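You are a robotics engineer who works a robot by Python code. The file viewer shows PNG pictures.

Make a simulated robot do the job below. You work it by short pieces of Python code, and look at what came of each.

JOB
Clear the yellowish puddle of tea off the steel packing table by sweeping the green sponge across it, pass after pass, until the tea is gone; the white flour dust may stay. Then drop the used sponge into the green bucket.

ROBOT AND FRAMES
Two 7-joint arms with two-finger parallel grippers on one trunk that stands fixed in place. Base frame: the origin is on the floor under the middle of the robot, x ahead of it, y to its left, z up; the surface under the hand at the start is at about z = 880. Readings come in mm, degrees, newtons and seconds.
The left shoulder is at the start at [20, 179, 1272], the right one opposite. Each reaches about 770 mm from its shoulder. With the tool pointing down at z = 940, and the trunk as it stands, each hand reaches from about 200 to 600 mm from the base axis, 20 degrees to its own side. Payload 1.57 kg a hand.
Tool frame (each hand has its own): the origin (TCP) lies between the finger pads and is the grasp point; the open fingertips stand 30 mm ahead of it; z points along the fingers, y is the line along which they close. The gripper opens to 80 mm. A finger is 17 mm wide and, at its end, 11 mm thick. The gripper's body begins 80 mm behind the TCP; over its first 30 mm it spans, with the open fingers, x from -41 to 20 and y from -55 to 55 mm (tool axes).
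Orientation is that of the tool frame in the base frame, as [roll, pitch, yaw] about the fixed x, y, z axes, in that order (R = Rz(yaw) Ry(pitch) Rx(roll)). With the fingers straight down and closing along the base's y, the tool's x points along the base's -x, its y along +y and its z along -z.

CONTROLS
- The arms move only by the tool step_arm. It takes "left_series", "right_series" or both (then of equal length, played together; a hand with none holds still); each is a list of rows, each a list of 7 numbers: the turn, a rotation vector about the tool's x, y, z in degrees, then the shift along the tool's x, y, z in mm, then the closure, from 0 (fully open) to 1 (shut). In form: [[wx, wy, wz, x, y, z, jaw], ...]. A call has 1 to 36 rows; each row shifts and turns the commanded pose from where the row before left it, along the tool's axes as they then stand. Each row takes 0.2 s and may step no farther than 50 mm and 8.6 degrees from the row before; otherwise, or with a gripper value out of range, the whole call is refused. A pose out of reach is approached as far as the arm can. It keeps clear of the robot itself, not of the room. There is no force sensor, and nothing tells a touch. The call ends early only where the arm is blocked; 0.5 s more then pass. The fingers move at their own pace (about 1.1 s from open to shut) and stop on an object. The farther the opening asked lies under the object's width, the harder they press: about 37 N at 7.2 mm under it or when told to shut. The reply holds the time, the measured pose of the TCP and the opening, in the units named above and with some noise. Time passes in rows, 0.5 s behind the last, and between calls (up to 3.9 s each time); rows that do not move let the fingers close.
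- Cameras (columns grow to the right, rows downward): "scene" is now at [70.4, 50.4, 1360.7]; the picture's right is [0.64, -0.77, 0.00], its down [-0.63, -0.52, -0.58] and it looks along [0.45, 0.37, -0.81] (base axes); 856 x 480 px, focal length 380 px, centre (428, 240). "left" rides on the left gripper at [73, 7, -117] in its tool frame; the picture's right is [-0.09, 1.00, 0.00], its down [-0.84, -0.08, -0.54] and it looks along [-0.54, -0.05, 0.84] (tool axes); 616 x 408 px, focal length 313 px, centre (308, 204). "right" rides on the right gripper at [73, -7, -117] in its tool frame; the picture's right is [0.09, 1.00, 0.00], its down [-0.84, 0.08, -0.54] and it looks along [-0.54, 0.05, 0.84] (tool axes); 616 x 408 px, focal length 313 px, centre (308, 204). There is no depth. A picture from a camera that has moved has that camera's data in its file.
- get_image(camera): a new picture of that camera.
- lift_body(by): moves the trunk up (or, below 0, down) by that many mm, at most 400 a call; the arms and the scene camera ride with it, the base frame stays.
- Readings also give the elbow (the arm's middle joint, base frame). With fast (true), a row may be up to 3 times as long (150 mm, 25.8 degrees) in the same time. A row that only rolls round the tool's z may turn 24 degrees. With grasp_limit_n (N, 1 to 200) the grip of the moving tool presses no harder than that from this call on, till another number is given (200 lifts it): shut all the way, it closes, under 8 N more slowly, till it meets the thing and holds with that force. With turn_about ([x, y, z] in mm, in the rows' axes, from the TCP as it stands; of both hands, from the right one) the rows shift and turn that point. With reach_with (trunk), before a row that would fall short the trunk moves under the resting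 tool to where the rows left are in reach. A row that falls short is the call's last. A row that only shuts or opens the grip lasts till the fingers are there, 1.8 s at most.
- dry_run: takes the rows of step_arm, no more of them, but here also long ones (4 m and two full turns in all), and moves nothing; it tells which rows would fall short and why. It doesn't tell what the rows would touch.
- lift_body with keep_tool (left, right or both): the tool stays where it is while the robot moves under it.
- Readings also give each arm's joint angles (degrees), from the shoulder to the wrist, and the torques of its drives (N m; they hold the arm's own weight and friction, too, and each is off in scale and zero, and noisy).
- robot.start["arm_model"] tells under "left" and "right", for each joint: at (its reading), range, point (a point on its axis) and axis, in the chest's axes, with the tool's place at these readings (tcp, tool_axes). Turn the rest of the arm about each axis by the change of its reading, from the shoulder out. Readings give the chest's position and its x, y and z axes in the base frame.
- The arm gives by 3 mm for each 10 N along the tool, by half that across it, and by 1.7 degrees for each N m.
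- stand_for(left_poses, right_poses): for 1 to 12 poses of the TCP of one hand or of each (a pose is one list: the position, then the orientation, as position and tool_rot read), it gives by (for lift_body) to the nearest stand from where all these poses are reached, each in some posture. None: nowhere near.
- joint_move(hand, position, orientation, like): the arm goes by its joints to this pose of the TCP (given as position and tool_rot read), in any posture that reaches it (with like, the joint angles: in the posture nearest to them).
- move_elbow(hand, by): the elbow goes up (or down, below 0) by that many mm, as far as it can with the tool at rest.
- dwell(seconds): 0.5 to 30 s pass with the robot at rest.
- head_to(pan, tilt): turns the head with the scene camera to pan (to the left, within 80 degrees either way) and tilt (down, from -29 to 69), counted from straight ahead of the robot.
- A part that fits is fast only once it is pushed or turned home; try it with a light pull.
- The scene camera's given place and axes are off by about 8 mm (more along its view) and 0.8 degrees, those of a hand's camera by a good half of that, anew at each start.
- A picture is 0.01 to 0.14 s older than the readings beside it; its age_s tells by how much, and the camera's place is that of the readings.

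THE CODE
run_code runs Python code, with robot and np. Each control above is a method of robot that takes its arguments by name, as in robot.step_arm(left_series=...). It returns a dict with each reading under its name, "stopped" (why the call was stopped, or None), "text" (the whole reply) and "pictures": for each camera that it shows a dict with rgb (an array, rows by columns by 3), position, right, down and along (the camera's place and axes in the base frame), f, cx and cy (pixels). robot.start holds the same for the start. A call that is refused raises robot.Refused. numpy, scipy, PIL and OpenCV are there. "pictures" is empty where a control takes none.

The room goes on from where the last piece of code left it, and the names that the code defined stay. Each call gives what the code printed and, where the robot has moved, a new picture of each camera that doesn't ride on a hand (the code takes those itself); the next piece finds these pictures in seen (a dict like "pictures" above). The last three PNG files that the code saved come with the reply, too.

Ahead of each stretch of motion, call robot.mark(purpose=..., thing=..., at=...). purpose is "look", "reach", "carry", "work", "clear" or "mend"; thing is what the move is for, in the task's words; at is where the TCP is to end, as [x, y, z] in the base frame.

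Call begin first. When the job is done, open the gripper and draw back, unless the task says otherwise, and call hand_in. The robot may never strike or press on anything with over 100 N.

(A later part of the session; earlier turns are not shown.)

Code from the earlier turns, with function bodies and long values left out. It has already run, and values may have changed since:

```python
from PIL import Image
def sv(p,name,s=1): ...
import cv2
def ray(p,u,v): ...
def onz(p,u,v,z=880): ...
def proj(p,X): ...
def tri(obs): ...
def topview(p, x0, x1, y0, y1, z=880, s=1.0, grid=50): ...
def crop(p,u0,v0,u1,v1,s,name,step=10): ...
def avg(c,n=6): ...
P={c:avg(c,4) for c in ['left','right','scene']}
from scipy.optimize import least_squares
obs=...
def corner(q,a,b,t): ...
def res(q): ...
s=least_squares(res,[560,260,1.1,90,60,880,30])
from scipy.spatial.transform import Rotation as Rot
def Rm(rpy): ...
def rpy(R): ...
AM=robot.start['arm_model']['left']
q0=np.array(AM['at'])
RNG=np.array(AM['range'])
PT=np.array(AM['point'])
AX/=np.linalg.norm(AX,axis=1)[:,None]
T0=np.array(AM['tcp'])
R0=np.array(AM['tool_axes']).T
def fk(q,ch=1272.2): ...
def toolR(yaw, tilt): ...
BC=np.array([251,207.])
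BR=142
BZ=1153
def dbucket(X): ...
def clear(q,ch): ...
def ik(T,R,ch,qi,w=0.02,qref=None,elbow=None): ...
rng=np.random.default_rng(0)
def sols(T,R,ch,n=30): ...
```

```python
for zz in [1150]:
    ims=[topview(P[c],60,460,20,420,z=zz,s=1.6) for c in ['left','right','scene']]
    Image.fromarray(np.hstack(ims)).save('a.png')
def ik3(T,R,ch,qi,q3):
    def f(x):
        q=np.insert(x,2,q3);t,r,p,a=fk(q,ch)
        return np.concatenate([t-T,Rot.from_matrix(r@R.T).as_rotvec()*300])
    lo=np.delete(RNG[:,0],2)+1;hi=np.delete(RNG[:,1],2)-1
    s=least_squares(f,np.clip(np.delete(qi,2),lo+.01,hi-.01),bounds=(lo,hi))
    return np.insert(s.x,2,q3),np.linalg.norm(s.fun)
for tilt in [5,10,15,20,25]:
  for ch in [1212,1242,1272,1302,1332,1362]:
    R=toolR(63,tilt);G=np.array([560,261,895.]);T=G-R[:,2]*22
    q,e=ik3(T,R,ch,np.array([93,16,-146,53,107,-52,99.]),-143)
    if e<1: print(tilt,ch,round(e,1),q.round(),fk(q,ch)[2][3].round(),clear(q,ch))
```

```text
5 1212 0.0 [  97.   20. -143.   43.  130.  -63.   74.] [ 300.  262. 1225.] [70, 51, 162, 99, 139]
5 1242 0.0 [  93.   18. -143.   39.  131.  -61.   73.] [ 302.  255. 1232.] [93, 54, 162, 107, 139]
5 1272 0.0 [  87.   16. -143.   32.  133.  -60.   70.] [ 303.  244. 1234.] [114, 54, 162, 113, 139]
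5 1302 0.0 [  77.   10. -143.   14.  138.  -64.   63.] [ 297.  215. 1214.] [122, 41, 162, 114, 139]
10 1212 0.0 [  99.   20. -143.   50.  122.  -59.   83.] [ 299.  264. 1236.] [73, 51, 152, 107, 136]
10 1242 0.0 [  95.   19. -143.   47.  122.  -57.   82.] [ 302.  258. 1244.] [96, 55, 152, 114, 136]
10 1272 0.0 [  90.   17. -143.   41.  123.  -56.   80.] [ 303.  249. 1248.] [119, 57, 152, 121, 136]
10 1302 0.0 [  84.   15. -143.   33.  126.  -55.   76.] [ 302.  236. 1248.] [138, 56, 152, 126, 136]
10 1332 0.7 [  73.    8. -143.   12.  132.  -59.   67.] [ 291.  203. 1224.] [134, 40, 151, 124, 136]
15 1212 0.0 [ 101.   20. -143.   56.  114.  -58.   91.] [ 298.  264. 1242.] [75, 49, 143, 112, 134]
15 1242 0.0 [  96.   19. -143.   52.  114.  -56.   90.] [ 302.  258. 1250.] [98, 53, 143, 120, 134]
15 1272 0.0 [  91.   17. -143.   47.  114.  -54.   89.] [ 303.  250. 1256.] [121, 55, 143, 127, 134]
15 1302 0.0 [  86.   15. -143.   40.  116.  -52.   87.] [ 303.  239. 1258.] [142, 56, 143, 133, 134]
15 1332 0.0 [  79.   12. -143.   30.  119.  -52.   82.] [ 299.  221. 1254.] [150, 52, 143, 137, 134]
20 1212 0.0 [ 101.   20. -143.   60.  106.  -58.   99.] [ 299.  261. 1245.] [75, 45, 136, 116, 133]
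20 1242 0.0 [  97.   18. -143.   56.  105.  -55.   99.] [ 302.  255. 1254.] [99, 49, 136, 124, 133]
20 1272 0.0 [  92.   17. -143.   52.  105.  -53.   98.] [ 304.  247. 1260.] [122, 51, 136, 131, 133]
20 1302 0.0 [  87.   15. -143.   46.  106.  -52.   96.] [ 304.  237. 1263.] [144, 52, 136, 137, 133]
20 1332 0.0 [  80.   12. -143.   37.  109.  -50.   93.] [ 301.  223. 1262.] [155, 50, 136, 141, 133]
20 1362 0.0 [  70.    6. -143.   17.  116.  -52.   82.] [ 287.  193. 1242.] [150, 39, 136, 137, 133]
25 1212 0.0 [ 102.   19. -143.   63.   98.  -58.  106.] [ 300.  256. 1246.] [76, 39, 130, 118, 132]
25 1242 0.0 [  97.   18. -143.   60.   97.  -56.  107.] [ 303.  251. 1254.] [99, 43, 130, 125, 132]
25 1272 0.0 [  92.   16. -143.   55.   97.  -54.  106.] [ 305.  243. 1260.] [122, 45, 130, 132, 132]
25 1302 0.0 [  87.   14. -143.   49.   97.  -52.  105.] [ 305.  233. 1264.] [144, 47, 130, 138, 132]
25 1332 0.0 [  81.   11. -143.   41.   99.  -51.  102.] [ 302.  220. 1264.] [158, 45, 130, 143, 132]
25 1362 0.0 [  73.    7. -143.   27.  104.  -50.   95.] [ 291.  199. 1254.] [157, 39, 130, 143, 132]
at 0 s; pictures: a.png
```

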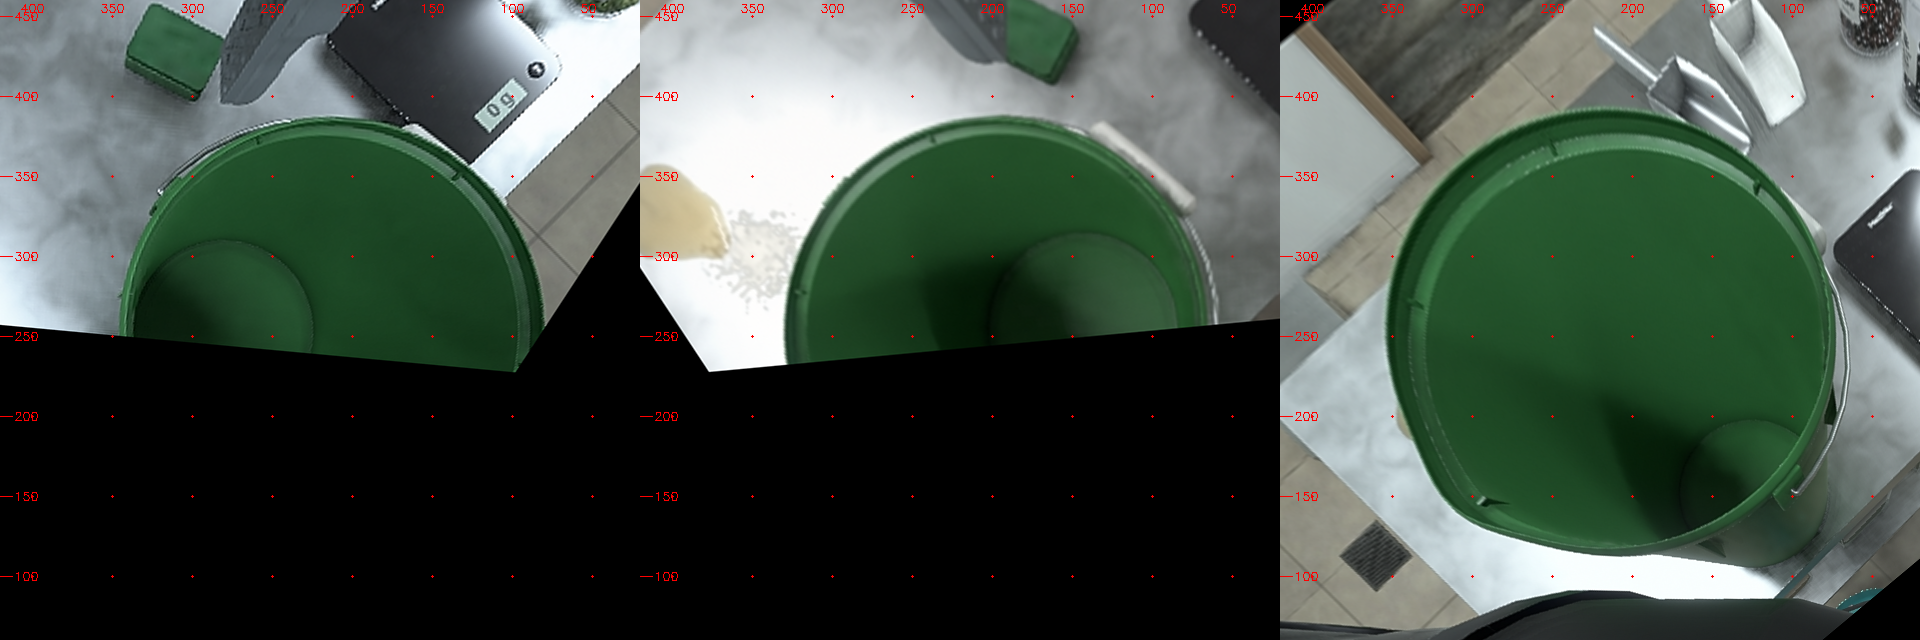

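```python
BC=np.array([254,205.]);BR=141;BZ=1135
FL=np.diag([-1,-1,1.])
def TR(yaw,tilt): return toolR(yaw,tilt)@FL
Rg=TR(63,20)
print(rpy(Rg),Rg.round(2))
qg,e=ik3(np.array([560,261,895.])-Rg[:,2]*22,Rg,1272,np.array([93,16,-146,53,107,-52,-81.]),-143);print(qg.round(),e,clear(qg,1272))
for H in [(530,300,1230),(500,330,1230),(540,260,1200)]:
    qh,e=ik3(np.array(H,float),Rg,1272,qg,-143);print(H,qh.round(),e,fk(qh)[2][3].round(),clear(qh,1272))
    a=fk(q0)[0];b=np.array(H,float)
    for s in np.linspace(0,1,7):
        q=q0+(qh-q0)*s;t,r,p,ax=fk(q)
        u=np.clip((t-a)@(b-a)/((b-a)@(b-a)),0,1)
        print('  ',t.round(),r[:,2].round(2),p[3].round(),round(np.linalg.norm(t-a-u*(b-a))),clear(q,1272))
# simulate min-norm descent
q=ik3(np.array([530,300,1230.]),Rg,1272,qg,-143)[0]
for s in np.linspace(0,1,12):
    T=np.array([530,300,1230.])*(1-s)+s*fk(qg)[0]
    q,e=ik(T,Rg,1272,q,w=0.02);print(T.round(),q.round(),clear(q,1272))
```

```text
[180. -20.  63.] [[ 0.43  0.89  0.16]
 [ 0.84 -0.45  0.3 ]
 [ 0.34  0.   -0.94]]
[  92.   17. -143.   52.  105.  -53.  -82.] 4.461350228751529e-12 [140, 64, 131, 146, 199]
(530, 300, 1230) [ 132.   27. -143.   64.  116.  -81.  -98.] 6.725072727038482e-13 [ 234.  295. 1435.] [166, 303, 215, 304, 290]
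   [ 328.  369. 1371.] [ 0.  0. -1.] [  81.  384. 1472.] 0 [166, 376, 318, 354, 354]
   [ 281.  481. 1297.] [ 0.14 -0.26 -0.96] [  19.  443. 1399.] 142 [166, 350, 285, 327, 316]
   [ 296.  489. 1177.] [ 0.17 -0.5  -0.85] [  25.  470. 1306.] 225 [166, 288, 214, 270, 249]
   [ 364.  409. 1093.] [ 0.06 -0.63 -0.77] [  93.  461. 1249.] 226 [156, 205, 136, 198, 178]
   [ 433.  311. 1076.] [-0.09 -0.54 -0.84] [ 181.  423. 1259.] 183 [142, 155, 97, 153, 142]
   [ 487.  265. 1113.] [-0.07 -0.2  -0.98] [ 238.  364. 1333.] 129 [160, 200, 123, 198, 176]
   [ 530.  300. 1230.] [ 0.16  0.3  -0.94] [ 234.  295. 1435.] 0 [166, 303, 215, 304, 290]
(500, 330, 1230) [ 137.   35. -143.   74.  111.  -81.  -96.] 8.999206625949826e-13 [ 205.  332. 1439.] [166, 301, 204, 304, 281]
   [ 328.  369. 1371.] [ 0.  0. -1.] [  81.  384. 1472.] 0 [166, 376, 318, 354, 354]
   [ 278.  479. 1304.] [ 0.13 -0.22 -0.97] [  15.  440. 1405.] 138 [166, 355, 289, 332, 320]
   [ 288.  490. 1191.] [ 0.17 -0.44 -0.88] [  15.  468. 1317.] 212 [166, 298, 220, 281, 258]
   [ 351.  421. 1112.] [ 0.08 -0.57 -0.82] [  76.  466. 1261.] 203 [161, 221, 142, 216, 187]
   [ 419.  331. 1095.] [-0.04 -0.48 -0.87] [ 157.  438. 1270.] 158 [150, 174, 99, 174, 148]
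   [ 469.  290. 1129.] [-0.02 -0.16 -0.99] [ 211.  390. 1339.] 113 [162, 212, 121, 210, 179]
   [ 500.  330. 1230.] [ 0.16  0.3  -0.94] [ 205.  332. 1439.] 0 [166, 301, 204, 304, 281]
(540, 260, 1200) [ 129.   22. -143.   65.  118.  -78.  -92.] 1.6467708685884855e-12 [ 250.  272. 1427.] [166, 280, 194, 301, 265]
   [ 328.  369. 1371.] [ 0.  0. -1.] [  81.  384. 1472.] 0 [166, 376, 318, 354, 354]
   [ 284.  480. 1291.] [ 0.13 -0.27 -0.95] [  21.  445. 1395.] 144 [166, 347, 279, 324, 310]
   [ 303.  480. 1165.] [ 0.16 -0.52 -0.84] [  30.  470. 1300.] 228 [166, 280, 203, 264, 236]
   [ 372.  390. 1080.] [ 0.04 -0.65 -0.76] [ 102.  458. 1241.] 223 [152, 191, 123, 187, 161]
   [ 438.  281. 1060.] [-0.12 -0.56 -0.82] [ 193.  414. 1251.] 175 [135, 136, 87, 139, 124]
   [ 489.  229. 1091.] [-0.1  -0.2  -0.97] [ 253.  349. 1325.] 124 [157, 182, 111, 190, 155]
   [ 540.  260. 1200.] [ 0.16  0.3  -0.94] [ 250.  272. 1427.] 0 [166, 280, 194, 301, 265]
[ 530.  300. 1230.] [ 132.   27. -143.   64.  116.  -81.  -98.] [166, 303, 215, 304, 290]
[ 532.  296. 1201.] [ 130.   27. -144.   67.  115.  -77.  -95.] [166, 280, 194, 296, 268]
[ 535.  292. 1173.] [ 128.   27. -144.   69.  114.  -74.  -92.] [166, 256, 176, 287, 248]
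[ 537.  288. 1144.] [ 125.   27. -145.   70.  113.  -71.  -90.] [166, 232, 160, 277, 230]
[ 540.  283. 1116.] [ 122.   26. -145.   70.  112.  -67.  -88.] [166, 208, 148, 265, 214]
[ 542.  279. 1087.] [ 119.   25. -146.   70.  111.  -65.  -86.] [165, 186, 142, 253, 201]
[ 545.  275. 1059.] [ 115.   24. -146.   69.  110.  -62.  -84.] [164, 164, 137, 239, 191]
[ 547.  271. 1030.] [ 111.   23. -146.   68.  109.  -60.  -83.] [161, 143, 134, 223, 186]
[ 549.  267. 1002.] [ 107.   22. -146.   65.  108.  -57.  -82.] [158, 123, 131, 206, 185]
[552. 263. 973.] [ 103.   20. -146.   62.  107.  -55.  -81.] [154, 104, 128, 188, 188]
[554. 258. 944.] [  98.   18. -146.   57.  107.  -54.  -81.] [149, 85, 127, 169, 193]
[557. 254. 916.] [  93.   16. -145.   52.  108.  -52.  -82.] [141, 65, 131, 149, 199]
at 0 s; pictures: none, as the robot has not moved
```

```python
H=np.array([525,315,1230.])
qh,e=ik3(H,Rg,1272,qg,-141);print(qh.round(1),e)
robot.mark(purpose='reach',thing='green sponge',at=[557,254,916])
try:
    r=robot.joint_move(hand='left',position=H.tolist(),orientation=[180,-20,63],like=[float(x) for x in qh])
    print(r['text'])
    L1=avg('left',3);R1=avg('right',3);sv(L1,'left.png',2);sv(R1,'right.png',2)
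except robot.Refused as ex: print('refused',ex)
```

```text
[ 132.2   29.9 -141.    65.2  113.3  -81.8  -98. ] 5.19059442232821e-13
t: 5.8
left_position: [524.6, 315.1, 1230.9]
left_tool_rot: [-179.9, -20.1, 63.0]
left_grip_width: 80.0
left_joint angles: [129.8, 32.0, -134.8, 64.9, 108.5, -85.0, -97.0]
left_joint torques: [12.26, -2.43, 4.42, -2.77, -0.44, 0.18, 0.03]
left_elbow: [231.9, 316.9, 1422.0]
right_position: [332.3, 65.4, 1420.1]
right_tool_rot: [180.0, 0.1, 180.0]
right_grip_width: 80.1
right_joint angles: [141.7, -4.1, -96.4, 48.5, -42.4, 115.0, -119.2]
right_joint torques: [8.06, 4.21, 2.88, -2.39, 0.05, -0.03, 0.03]
right_elbow: [201.6, -132.0, 1497.8]
trunk travel left (down, up): [-325.0, 245.0]
chest position: [0.1, -1.0, 1272.7]
chest axes: [[1.0, 0.0, 0.0001], [0.0, 1.0, 0.0002], [-0.0001, -0.0002, 1.0]]
head pan, tilt: [39.8, 54.5]
at 6 s; pictures: scene, left.png, right.png
```

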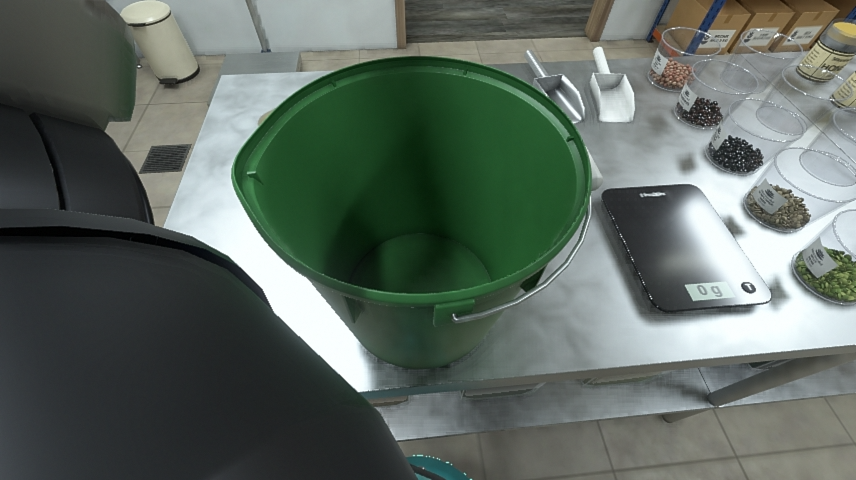

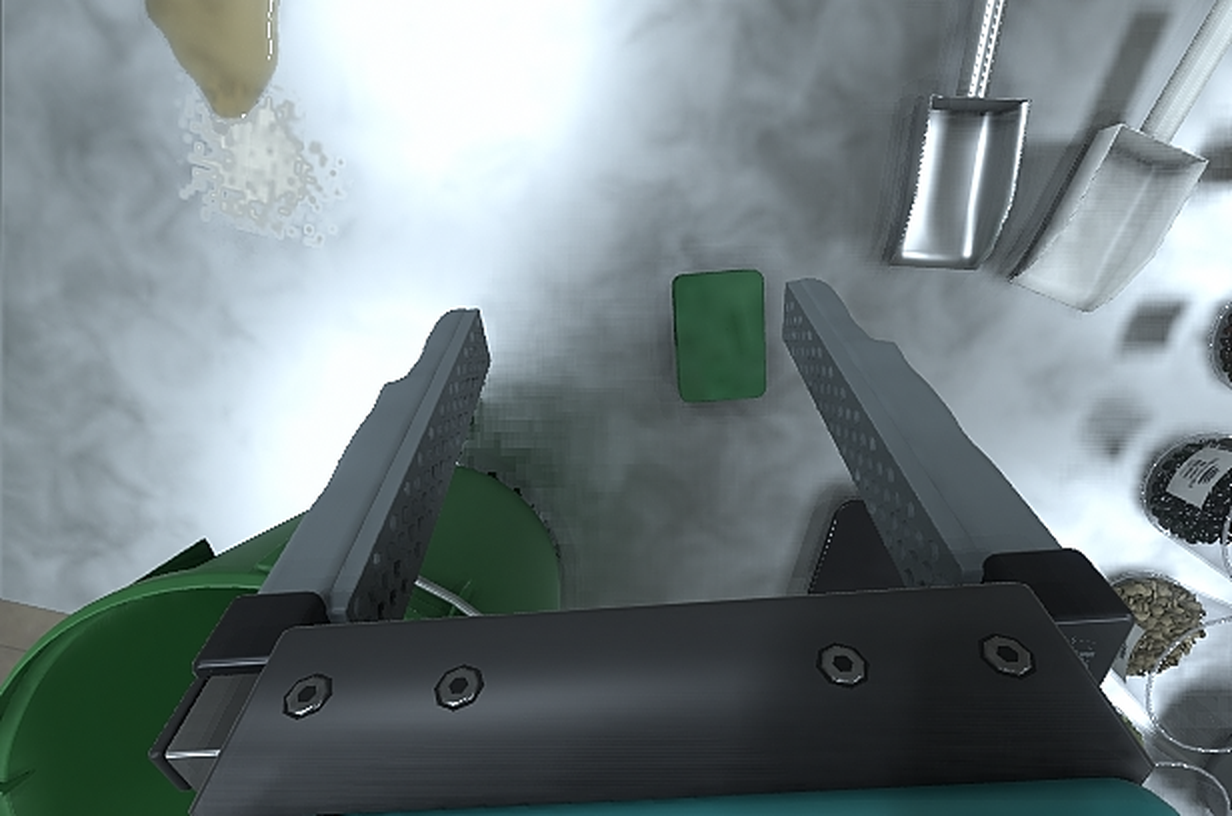

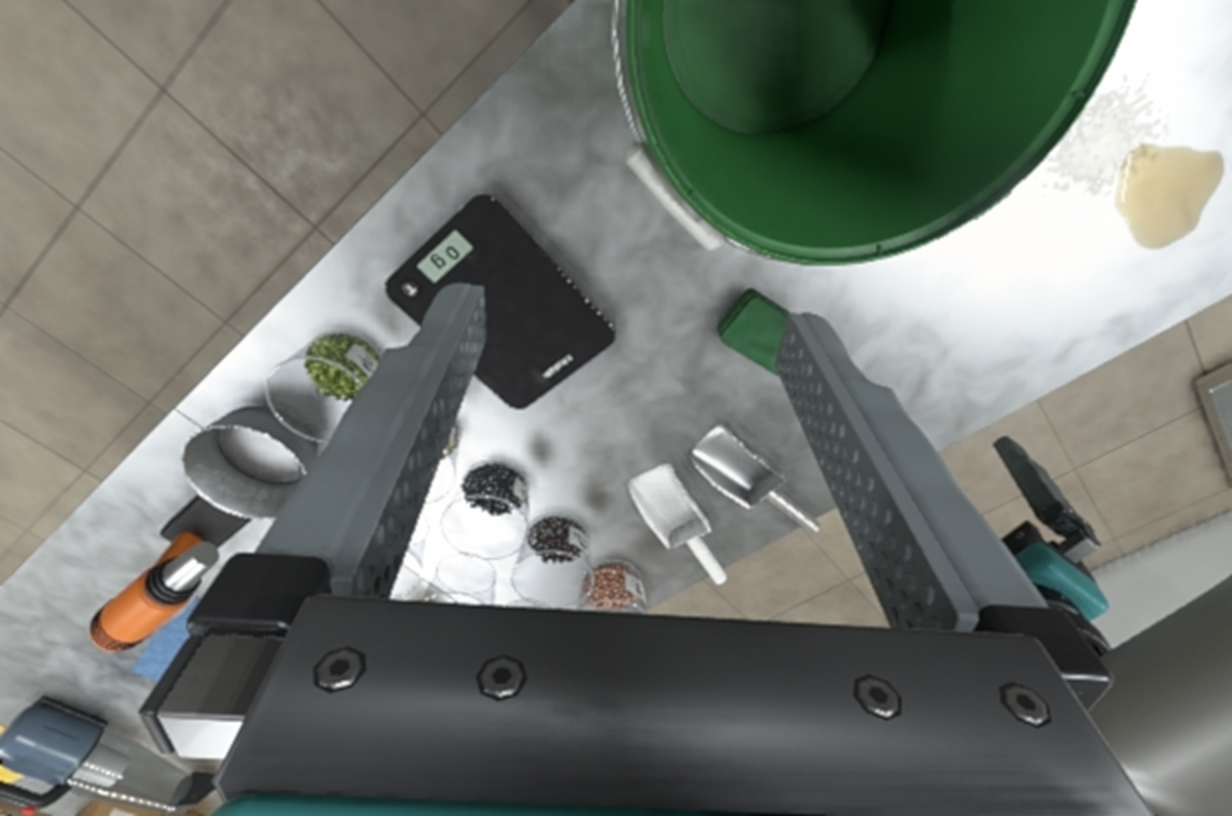

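```python
S1=r
crop(L1,320,120,400,210,10,'a.png')
ims=[topview(p,240,460,460,720,z=878,s=3) for p in [P['left'],L1,R1]]
Image.fromarray(np.hstack(ims)).save('b.png')
ims=[topview(p,100,420,50,400,z=1133,s=2) for p in [P['left'],L1,R1]]
Image.fromarray(np.hstack(ims)).save('c.png')
print(fk(np.array(r['left_joint angles']))[0])
```

```text
[ 525.18654526  315.09511593 1230.65522455]
at 6 s; pictures: a.png
```

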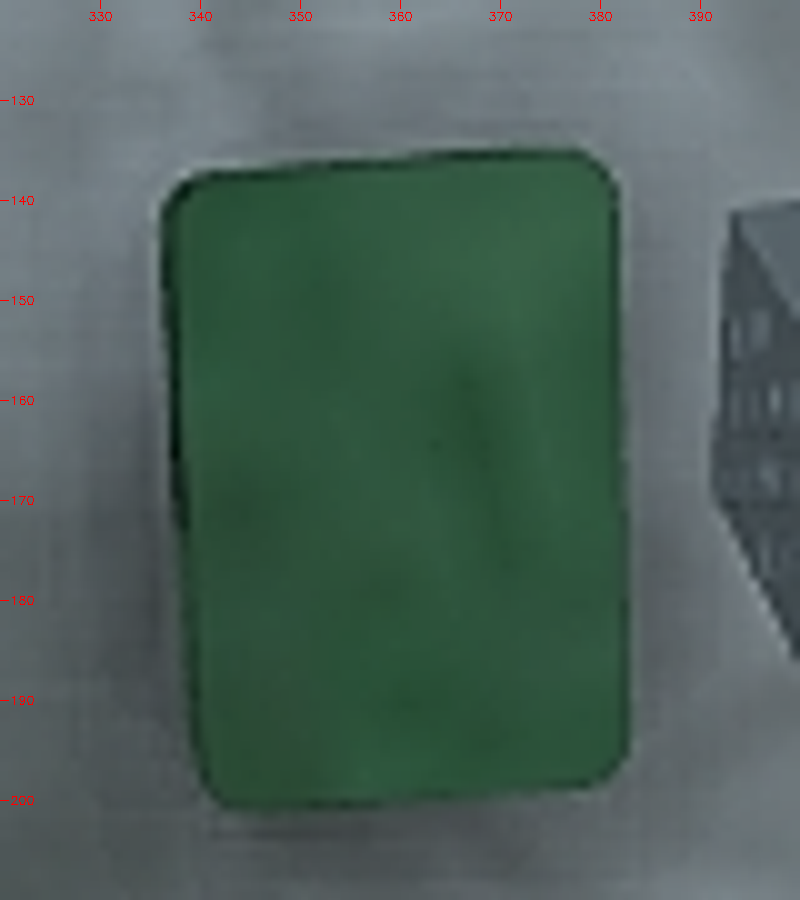

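View /workdir/runs/start0/b.png

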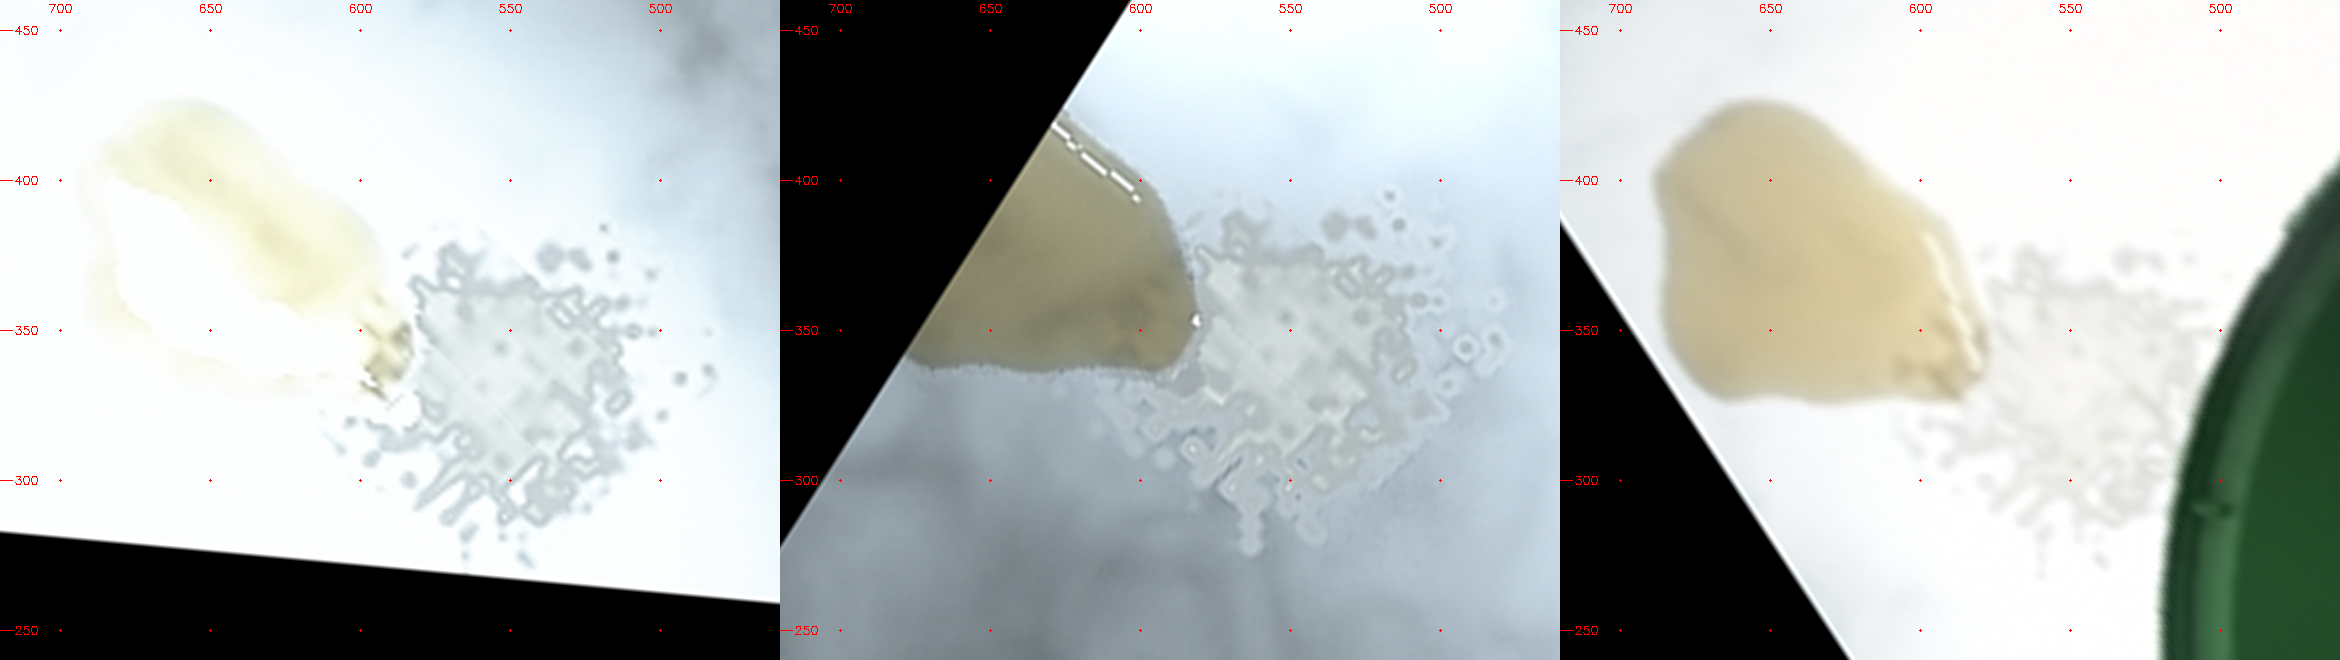

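View /workdir/runs/start0/c.png

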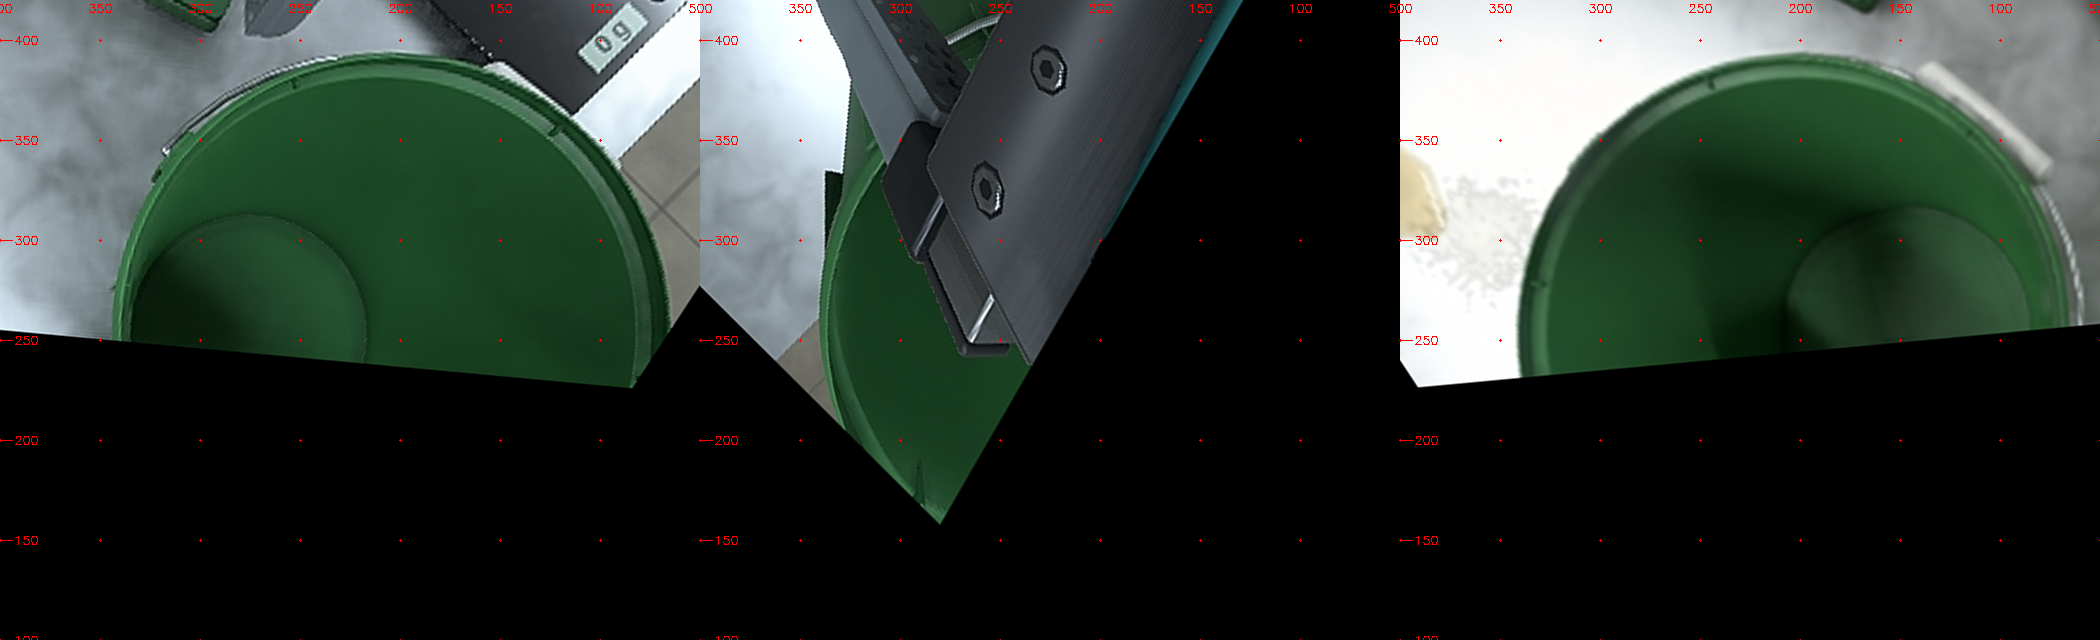

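```python
def tv2uv(p,c,r,off=0,z=878): return proj(p,np.array([460-r/3,720-(c-off)/3,z]))
fl0=[(604,228),(613,257),(680,379),(709,370),(650,274),(577,347),(505,346),(549,257)]
fl1=[(1389,195),(1399,224),(1466,346),(1495,339),(1437,242),(1357,316),(1286,317),(1333,224)]
flr={1:(2187,260),7:(2126,260)}
def adj(p,d):
    B=np.stack([p['right'],p['down'],p['along']],1)
    B2=B@Rot.from_rotvec(np.radians(d[3:])).as_matrix()
    q=dict(p);q['position']=p['position']+B@d[:3];q['right'],q['down'],q['along']=B2.T
    return q
CAM={'left':P['left'],'right':P['right'],'L1':L1}
obs2=obs+[('L1',1,-1,1,337,137.8),('L1',1,1,1,381.7,134.8),('L1',-1,1,1,383.2,198.4),('L1',-1,-1,1,339.8,201.6)]
extra=[]
def res(x):
    q=x[:7];dl=x[7:13];dr=x[13:19];pts=x[19:].reshape(-1,2)
    C={k:adj(v,dr if k=='right' else dl) for k,v in CAM.items()}
    o=[(proj(C[c],corner(q,a,b,t))-[u,v])/0.5 for c,a,b,t,u,v in obs2]
    for i,pt in enumerate(pts):
        X=np.array([*pt,q[5]+0.3])
        o.append((proj(C['left'],X)-tv2uv(P['left'],*fl0[i]))/0.5)
        o.append((proj(C['L1'],X)-tv2uv(L1,*fl1[i],780))/0.5)
        if i==7:o.append((proj(C['right'],X)-tv2uv(R1,*flr[i],1560))/0.7)
    for d in (dl,dr): o+= [d[:3]/3,d[3:]/0.3]
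    return np.concatenate(o)
x0=np.concatenate([[560,261,1.1,93,64,878,29],np.zeros(12),np.array([[460-r/3,720-c/3] for c,r in fl0]).ravel()])
s=least_squares(res,x0);x=s.x
cov=np.linalg.inv(s.jac.T@s.jac)
print(x[:7].round(1),np.degrees(x[2]),np.sqrt(np.diag(cov))[:7].round(1));print(x[7:19].round(2),np.sqrt(np.mean(s.fun**2)))
DL=x[7:13];DR=x[13:19]
# fingertips in left picture
Rt=Rm(S1['left_tool_rot']);Tt=np.array(S1['left_position'])
for y in (-40,40):
  for xx in (-8.5,8.5): print(proj(L1,Tt+Rt@[xx,y,30]).round(1),proj(adj(L1,DL),Tt+Rt@[xx,y,30]).round(1))
crop(L1,200,120,440,220,6,'a.png')
```

```text
[562.4 258.2   1.1  92.6  63.5 877.4  29.2] 62.57939664922722 [1.4 0.6 0.  0.9 0.8 5.  1.3]
[-2.47  2.23  3.   -0.22 -0.08 -0.19 -0.79  1.92 -0.82 -0.16 -0.17  0.27] 0.5596959629567656
[236.4 187.6] [240.2 181.7]
[229.2 159.2] [233.2 152.4]
[384.3 175.5] [391.  169.7]
[385.6 145.5] [392.9 138.9]
at 6 s; pictures: a.png
```

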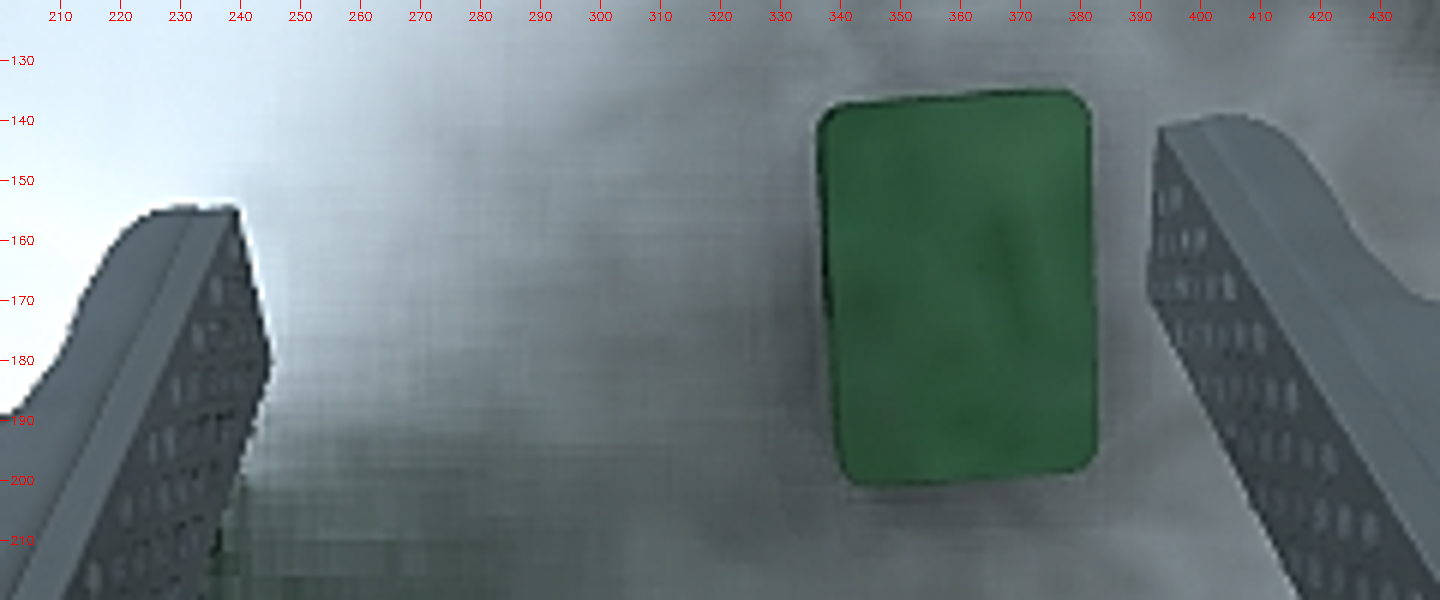

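```python
from scipy.spatial.transform import Slerp
CMD=[H.copy(),Rm([180,-20,63])]
def rows_from(poses,jaw,start=None):
    T,R=start or CMD;rows=[]
    for i,(t,r_) in enumerate(poses):
        w=np.degrees(Rot.from_matrix(R.T@r_).as_rotvec());d=R.T@(t-T)
        j=jaw[i] if hasattr(jaw,'__len__') else jaw
        rows.append([float(v) for v in (*w,*d,j)]);T,R=t,r_
    return rows
def line(T0_,R0_,T1,R1_,n,ease=True):
    s=np.arange(1,n+1)/n
    if ease: s=0.5*s+0.5*(1-np.cos(np.pi*s))/2
    sl=Slerp([0,1],Rot.from_matrix([R0_,R1_]))
    return [(T0_+(np.asarray(T1,float)-T0_)*k,sl(min(k,1)).as_matrix()) for k in s]
def go(poses,jaw,**kw):
    global CMD,LAST
    r=robot.step_arm(left_series=rows_from(poses,jaw),**kw)
    CMD=[poses[-1][0].copy(),poses[-1][1].copy()];LAST=r
    print(r['stopped']);print(r['text'])
    print('cmd',CMD[0].round(1),rpy(CMD[1]).round(1),'clear',clear(np.array(r['left_joint angles']),r['chest position'][2]))
    return r
Rg=TR(62.6,20)
G=np.array([562.4,258.2,894.]);Tg=G-Rg[:,2]*22;print(Tg)
Th=Tg+[-4,0,100]
ps=line(*CMD,Th,Rg,7)
d=robot.dry_run(left_series=rows_from(ps+line(Th,Rg,Tg,Rg,4),0));print(d['text'])
robot.mark(purpose='reach',thing='green sponge',at=Tg.round().tolist())
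r=go(ps,0)
L2=avg('left',3);R2=avg('right',3);S2=r;sv(L2,'left.png',2);sv(R2,'right.png',2)
```

```text
[558.93725288 251.5196836  914.67323766]
every row is in reach
None
t: 7.6
left_position: [557.0, 251.3, 1013.2]
left_tool_rot: [-179.8, -20.3, 62.7]
left_grip_width: 80.0
left_joint angles: [97.9, 27.3, -121.1, 62.9, 88.4, -71.8, -80.1]
left_joint torques: [14.27, -0.23, 4.65, -1.89, -0.44, 0.14, -0.04]
left_elbow: [288.9, 286.6, 1295.9]
right_position: [332.2, 65.7, 1420.1]
right_tool_rot: [180.0, 0.0, 180.0]
right_grip_width: 80.1
right_joint angles: [141.6, -3.9, -96.4, 49.0, -42.3, 114.7, -119.0]
right_joint torques: [8.52, 3.49, 3.03, -2.86, 0.05, -0.04, 0.04]
right_elbow: [203.0, -132.7, 1498.2]
left joints allow a turn about the tool's z of: [90.0, -250.0]
trunk travel left (down, up): [-325.0, 245.0]
chest position: [-0.1, -0.1, 1273.1]
chest axes: [[1.0, 0.0, 0.0002], [0.0, 1.0, 0.0], [-0.0002, 0.0, 1.0]]
head pan, tilt: [39.8, 54.5]
cmd [ 554.9  251.5 1014.7] [180.  -20.   62.6] clear [150, 121, 139, 168, 188]
at 8 s; pictures: scene, left.png, right.png
```

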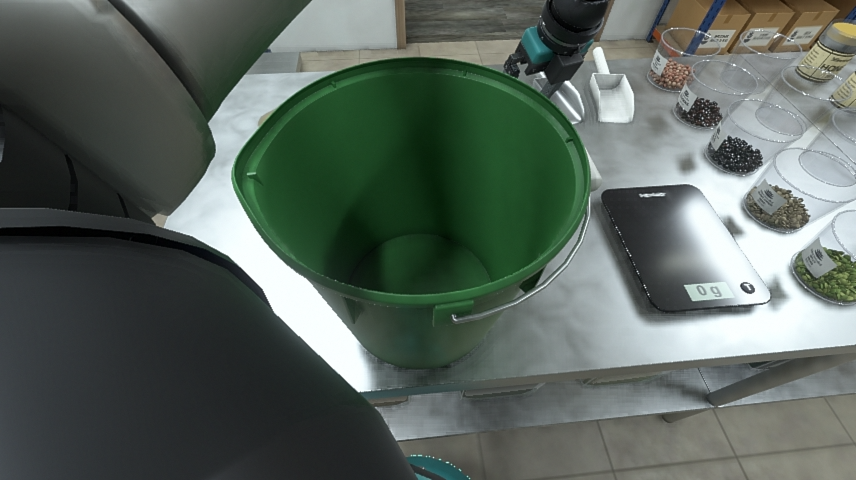

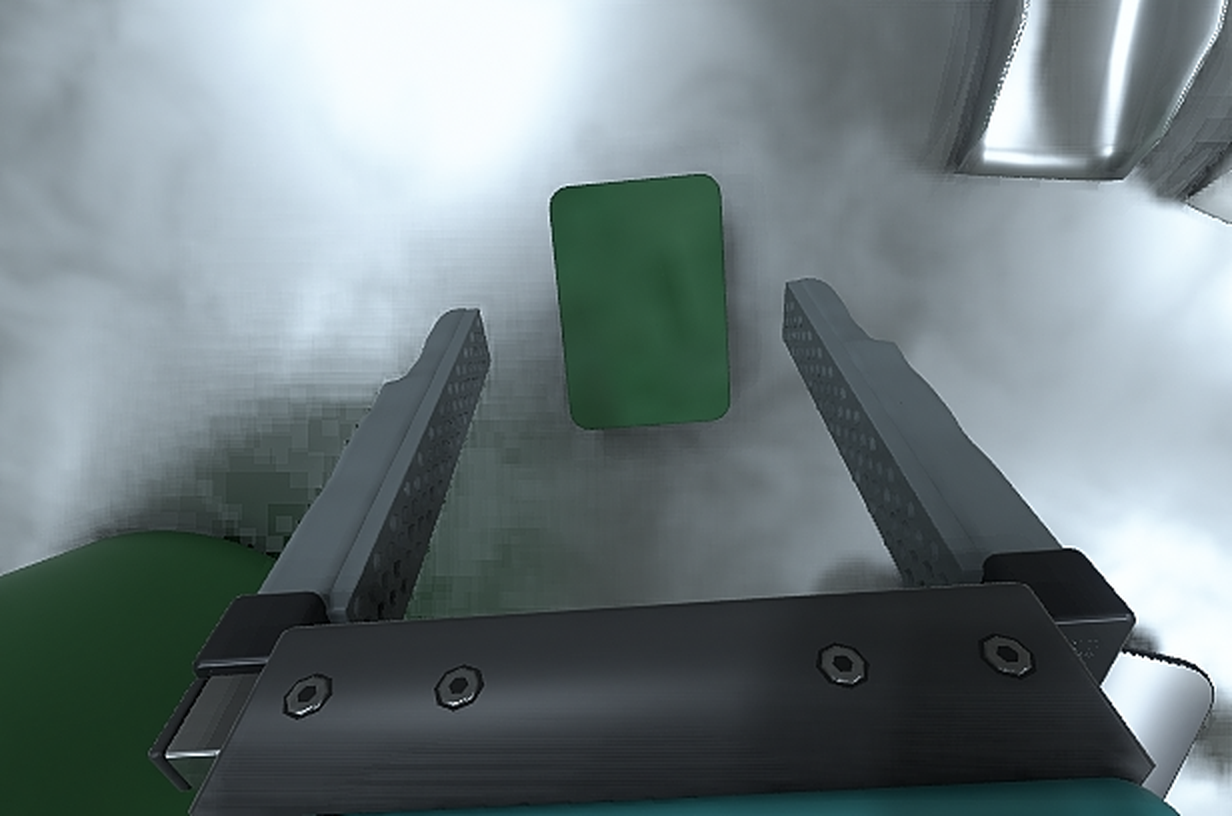

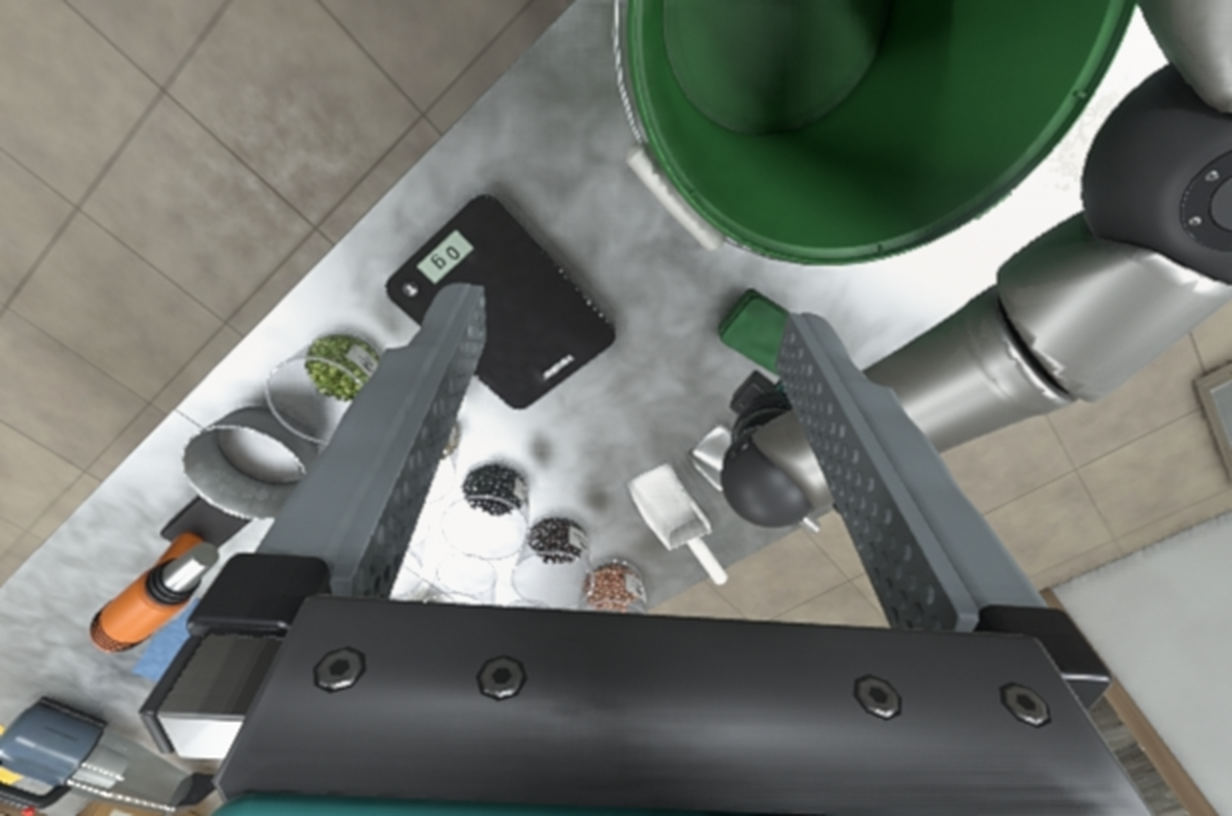

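```python
q=np.array(S2['left_joint angles']);T,R,p,a=fk(q,1273)
Rr=adj(R2,DR);im=np.array(Image.fromarray(R2['rgb'].astype('uint8')).resize((1232,816),Image.BICUBIC))
for s_ in np.arange(0,280,20):
    X=p[5]+a[4]*s_;uv=proj(Rr,X)*2;cv2.circle(im,tuple(int(v) for v in uv),3,(255,0,0),-1)
    n=np.cross(a[4],X-Rr['position']);n/=np.linalg.norm(n)
    for rad,col in [(30,(0,0,255)),(40,(255,255,0)),(50,(255,0,255))]:
        for sg in(-1,1): cv2.circle(im,tuple(int(v) for v in proj(Rr,X+sg*rad*n)*2),2,col,-1)
Image.fromarray(im[100:600,650:]).resize((1164,1000)).save('a.png')
for q3 in [-105,-112,-120,-128,-135,-143]:
    qq,e=ik3(Tg,Rg,1273,qg,q3);qh_,e=ik3(Th,Rg,1273,qg,q3)
    T,R,p,a=fk(qq,1273);ss=np.arange(0,270,5);dd=dbucket(p[5]+a[4]*ss[:,None])
    print(q3,qq.round(),clear(qq,1273),'at s',ss[dd.argmin()],'elbow hover',fk(qh_,1273)[2][3].round())
crop(L2,260,75,380,225,7,'b.png')
```

```text
-105 [  78.   24. -105.   50.   73.  -69.  -83.] [95, 35, 133, 98, 201] at s 145 elbow hover [ 284.  304. 1269.]
-112 [  81.   24. -112.   50.   78.  -66.  -82.] [107, 42, 133, 106, 201] at s 140 elbow hover [ 286.  301. 1281.]
-120 [  84.   22. -120.   50.   85.  -63.  -82.] [121, 48, 133, 116, 201] at s 135 elbow hover [ 288.  295. 1295.]
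-128 [  87.   20. -128.   50.   92.  -60.  -82.] [133, 54, 133, 127, 201] at s 130 elbow hover [ 290.  287. 1309.]
-135 [  89.   19. -135.   50.   98.  -57.  -82.] [137, 59, 133, 135, 201] at s 125 elbow hover [ 291.  278. 1321.]
-143 [  91.   16. -143.   50.  106.  -53.  -83.] [140, 63, 133, 145, 201] at s 120 elbow hover [ 293.  266. 1333.]
at 8 s; pictures: a.png, b.png
```

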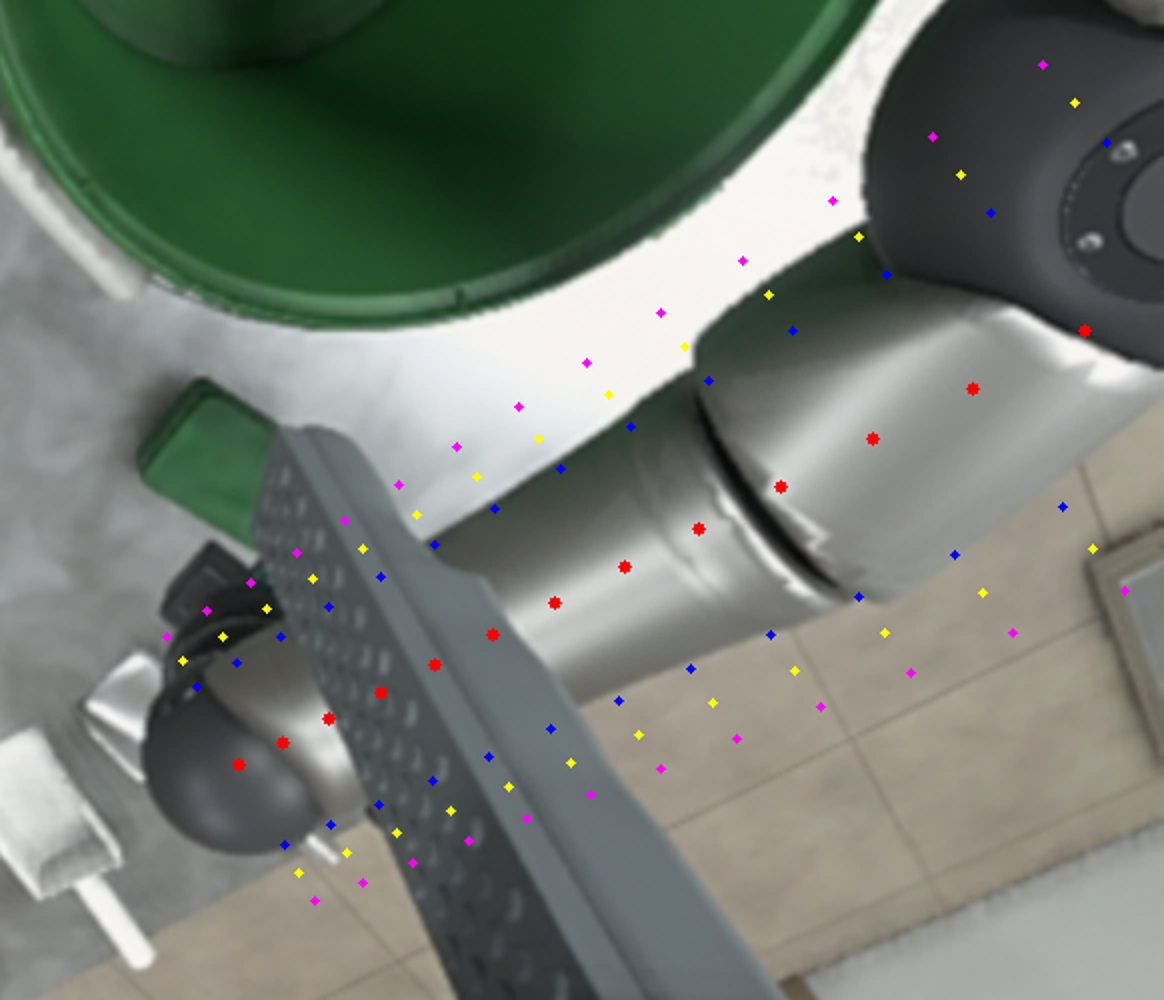

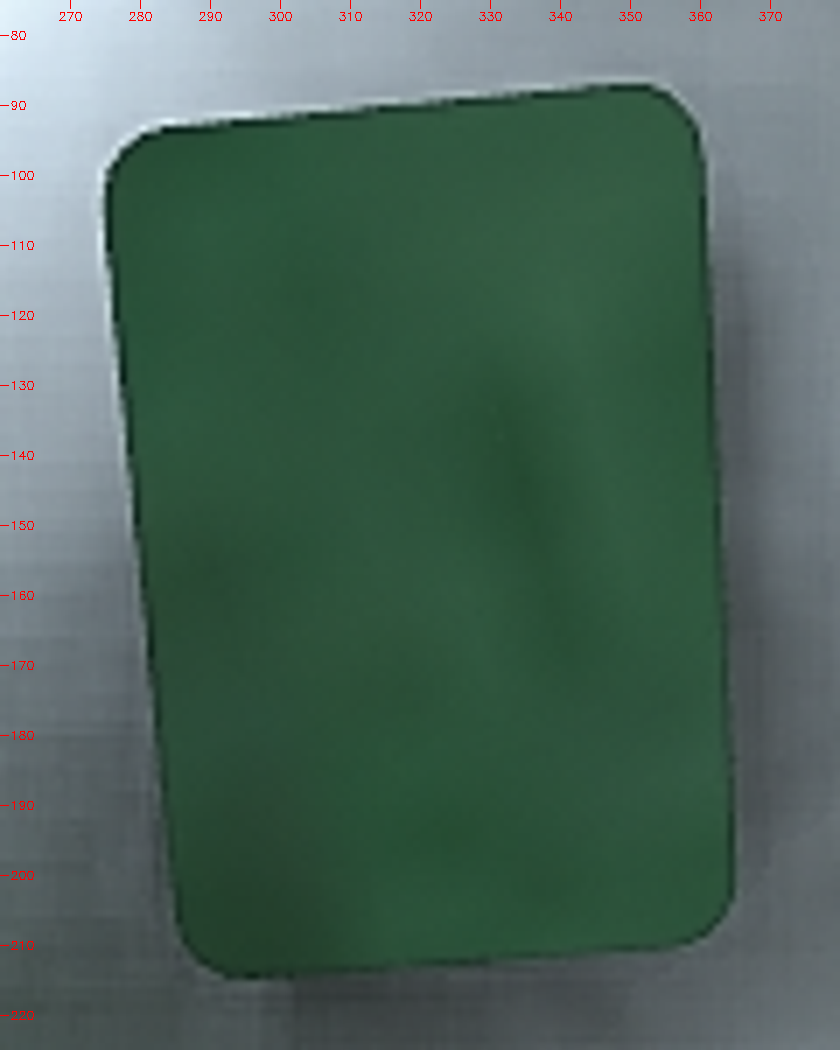

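```python
CAM['L2']=L2
obs2=obs+[('L1',1,-1,1,337,137.8),('L1',1,1,1,381.7,134.8),('L1',-1,1,1,383.2,198.4),('L1',-1,-1,1,339.8,201.6),
('L2',1,-1,1,274.2,94.0),('L2',1,1,1,360.3,86.2),('L2',-1,1,1,365.4,209.6),('L2',-1,-1,1,285.9,215.8)]
tips=[((-8,-40,30),(245.3,180.5)),((8,-40,30),(239.5,154.5)),((-8,40,30),(391.3,169.5)),((8,40,30),(393.3,141))]
def res2(x):
    c=adj(L1,x[7:13])
    return np.concatenate([res(x)]+[(proj(c,Tt+Rt@np.array(X,float))-uv)/2 for X,uv in tips])
for f in (res,res2):
    s=least_squares(f,x0);x=s.x;cov=np.linalg.inv(s.jac.T@s.jac)
    print(x[:7].round(1),np.degrees(x[2]),np.sqrt(np.diag(cov))[:7].round(1));print(x[7:19].round(2),np.sqrt(np.mean(s.fun**2)))
DL=x[7:13];DR=x[13:19];SP=x[:7]
robot.mark(purpose='reach',thing='green sponge',at=Tg.round().tolist())
r=robot.move_elbow(hand='left',by=35);print(r['text'])
```

```text
[562.9 258.3   1.1  93.   63.6 875.   29.3] 62.59212392266925 [1.  0.5 0.  0.7 0.5 3.4 1.3]
[-3.74  2.36  3.29 -0.14  0.08 -0.21 -1.08  1.72 -0.97 -0.13 -0.18  0.24] 0.5559362881982081
[562.6 258.5   1.1  93.   63.5 877.5  29.7] 62.67494247263813 [0.4 0.3 0.  0.6 0.5 2.2 1.2]
[-4.48  2.61  0.48 -0.22  0.14 -0.28 -1.23  2.34 -1.83 -0.17 -0.12  0.2 ] 0.5859237814968666
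t: 8.8
left_position: [557.1, 251.4, 1013.6]
left_tool_rot: [-179.9, -20.3, 62.7]
left_grip_width: 80.0
left_joint angles: [106.7, 20.5, -142.4, 63.1, 106.6, -60.9, -81.8]
left_joint torques: [14.29, -0.53, 3.91, -3.35, -0.42, -0.05, -0.06]
left_elbow: [292.5, 266.5, 1329.5]
right_position: [332.1, 65.9, 1420.1]
right_tool_rot: [180.0, 0.0, 180.0]
right_grip_width: 80.1
right_joint angles: [141.7, -4.4, -96.4, 47.8, -42.4, 115.4, -119.4]
right_joint torques: [8.81, 3.64, 2.9, -2.25, -0.01, -0.11, 0.07]
right_elbow: [200.2, -127.3, 1495.3]
trunk travel left (down, up): [-325.0, 245.0]
chest position: [-0.3, 1.6, 1269.7]
chest axes: [[1.0, 0.0, 0.0001], [0.0, 1.0, -0.0001], [-0.0001, 0.0001, 1.0]]
head pan, tilt: [39.8, 54.5]
at 9 s; pictures: scene
```

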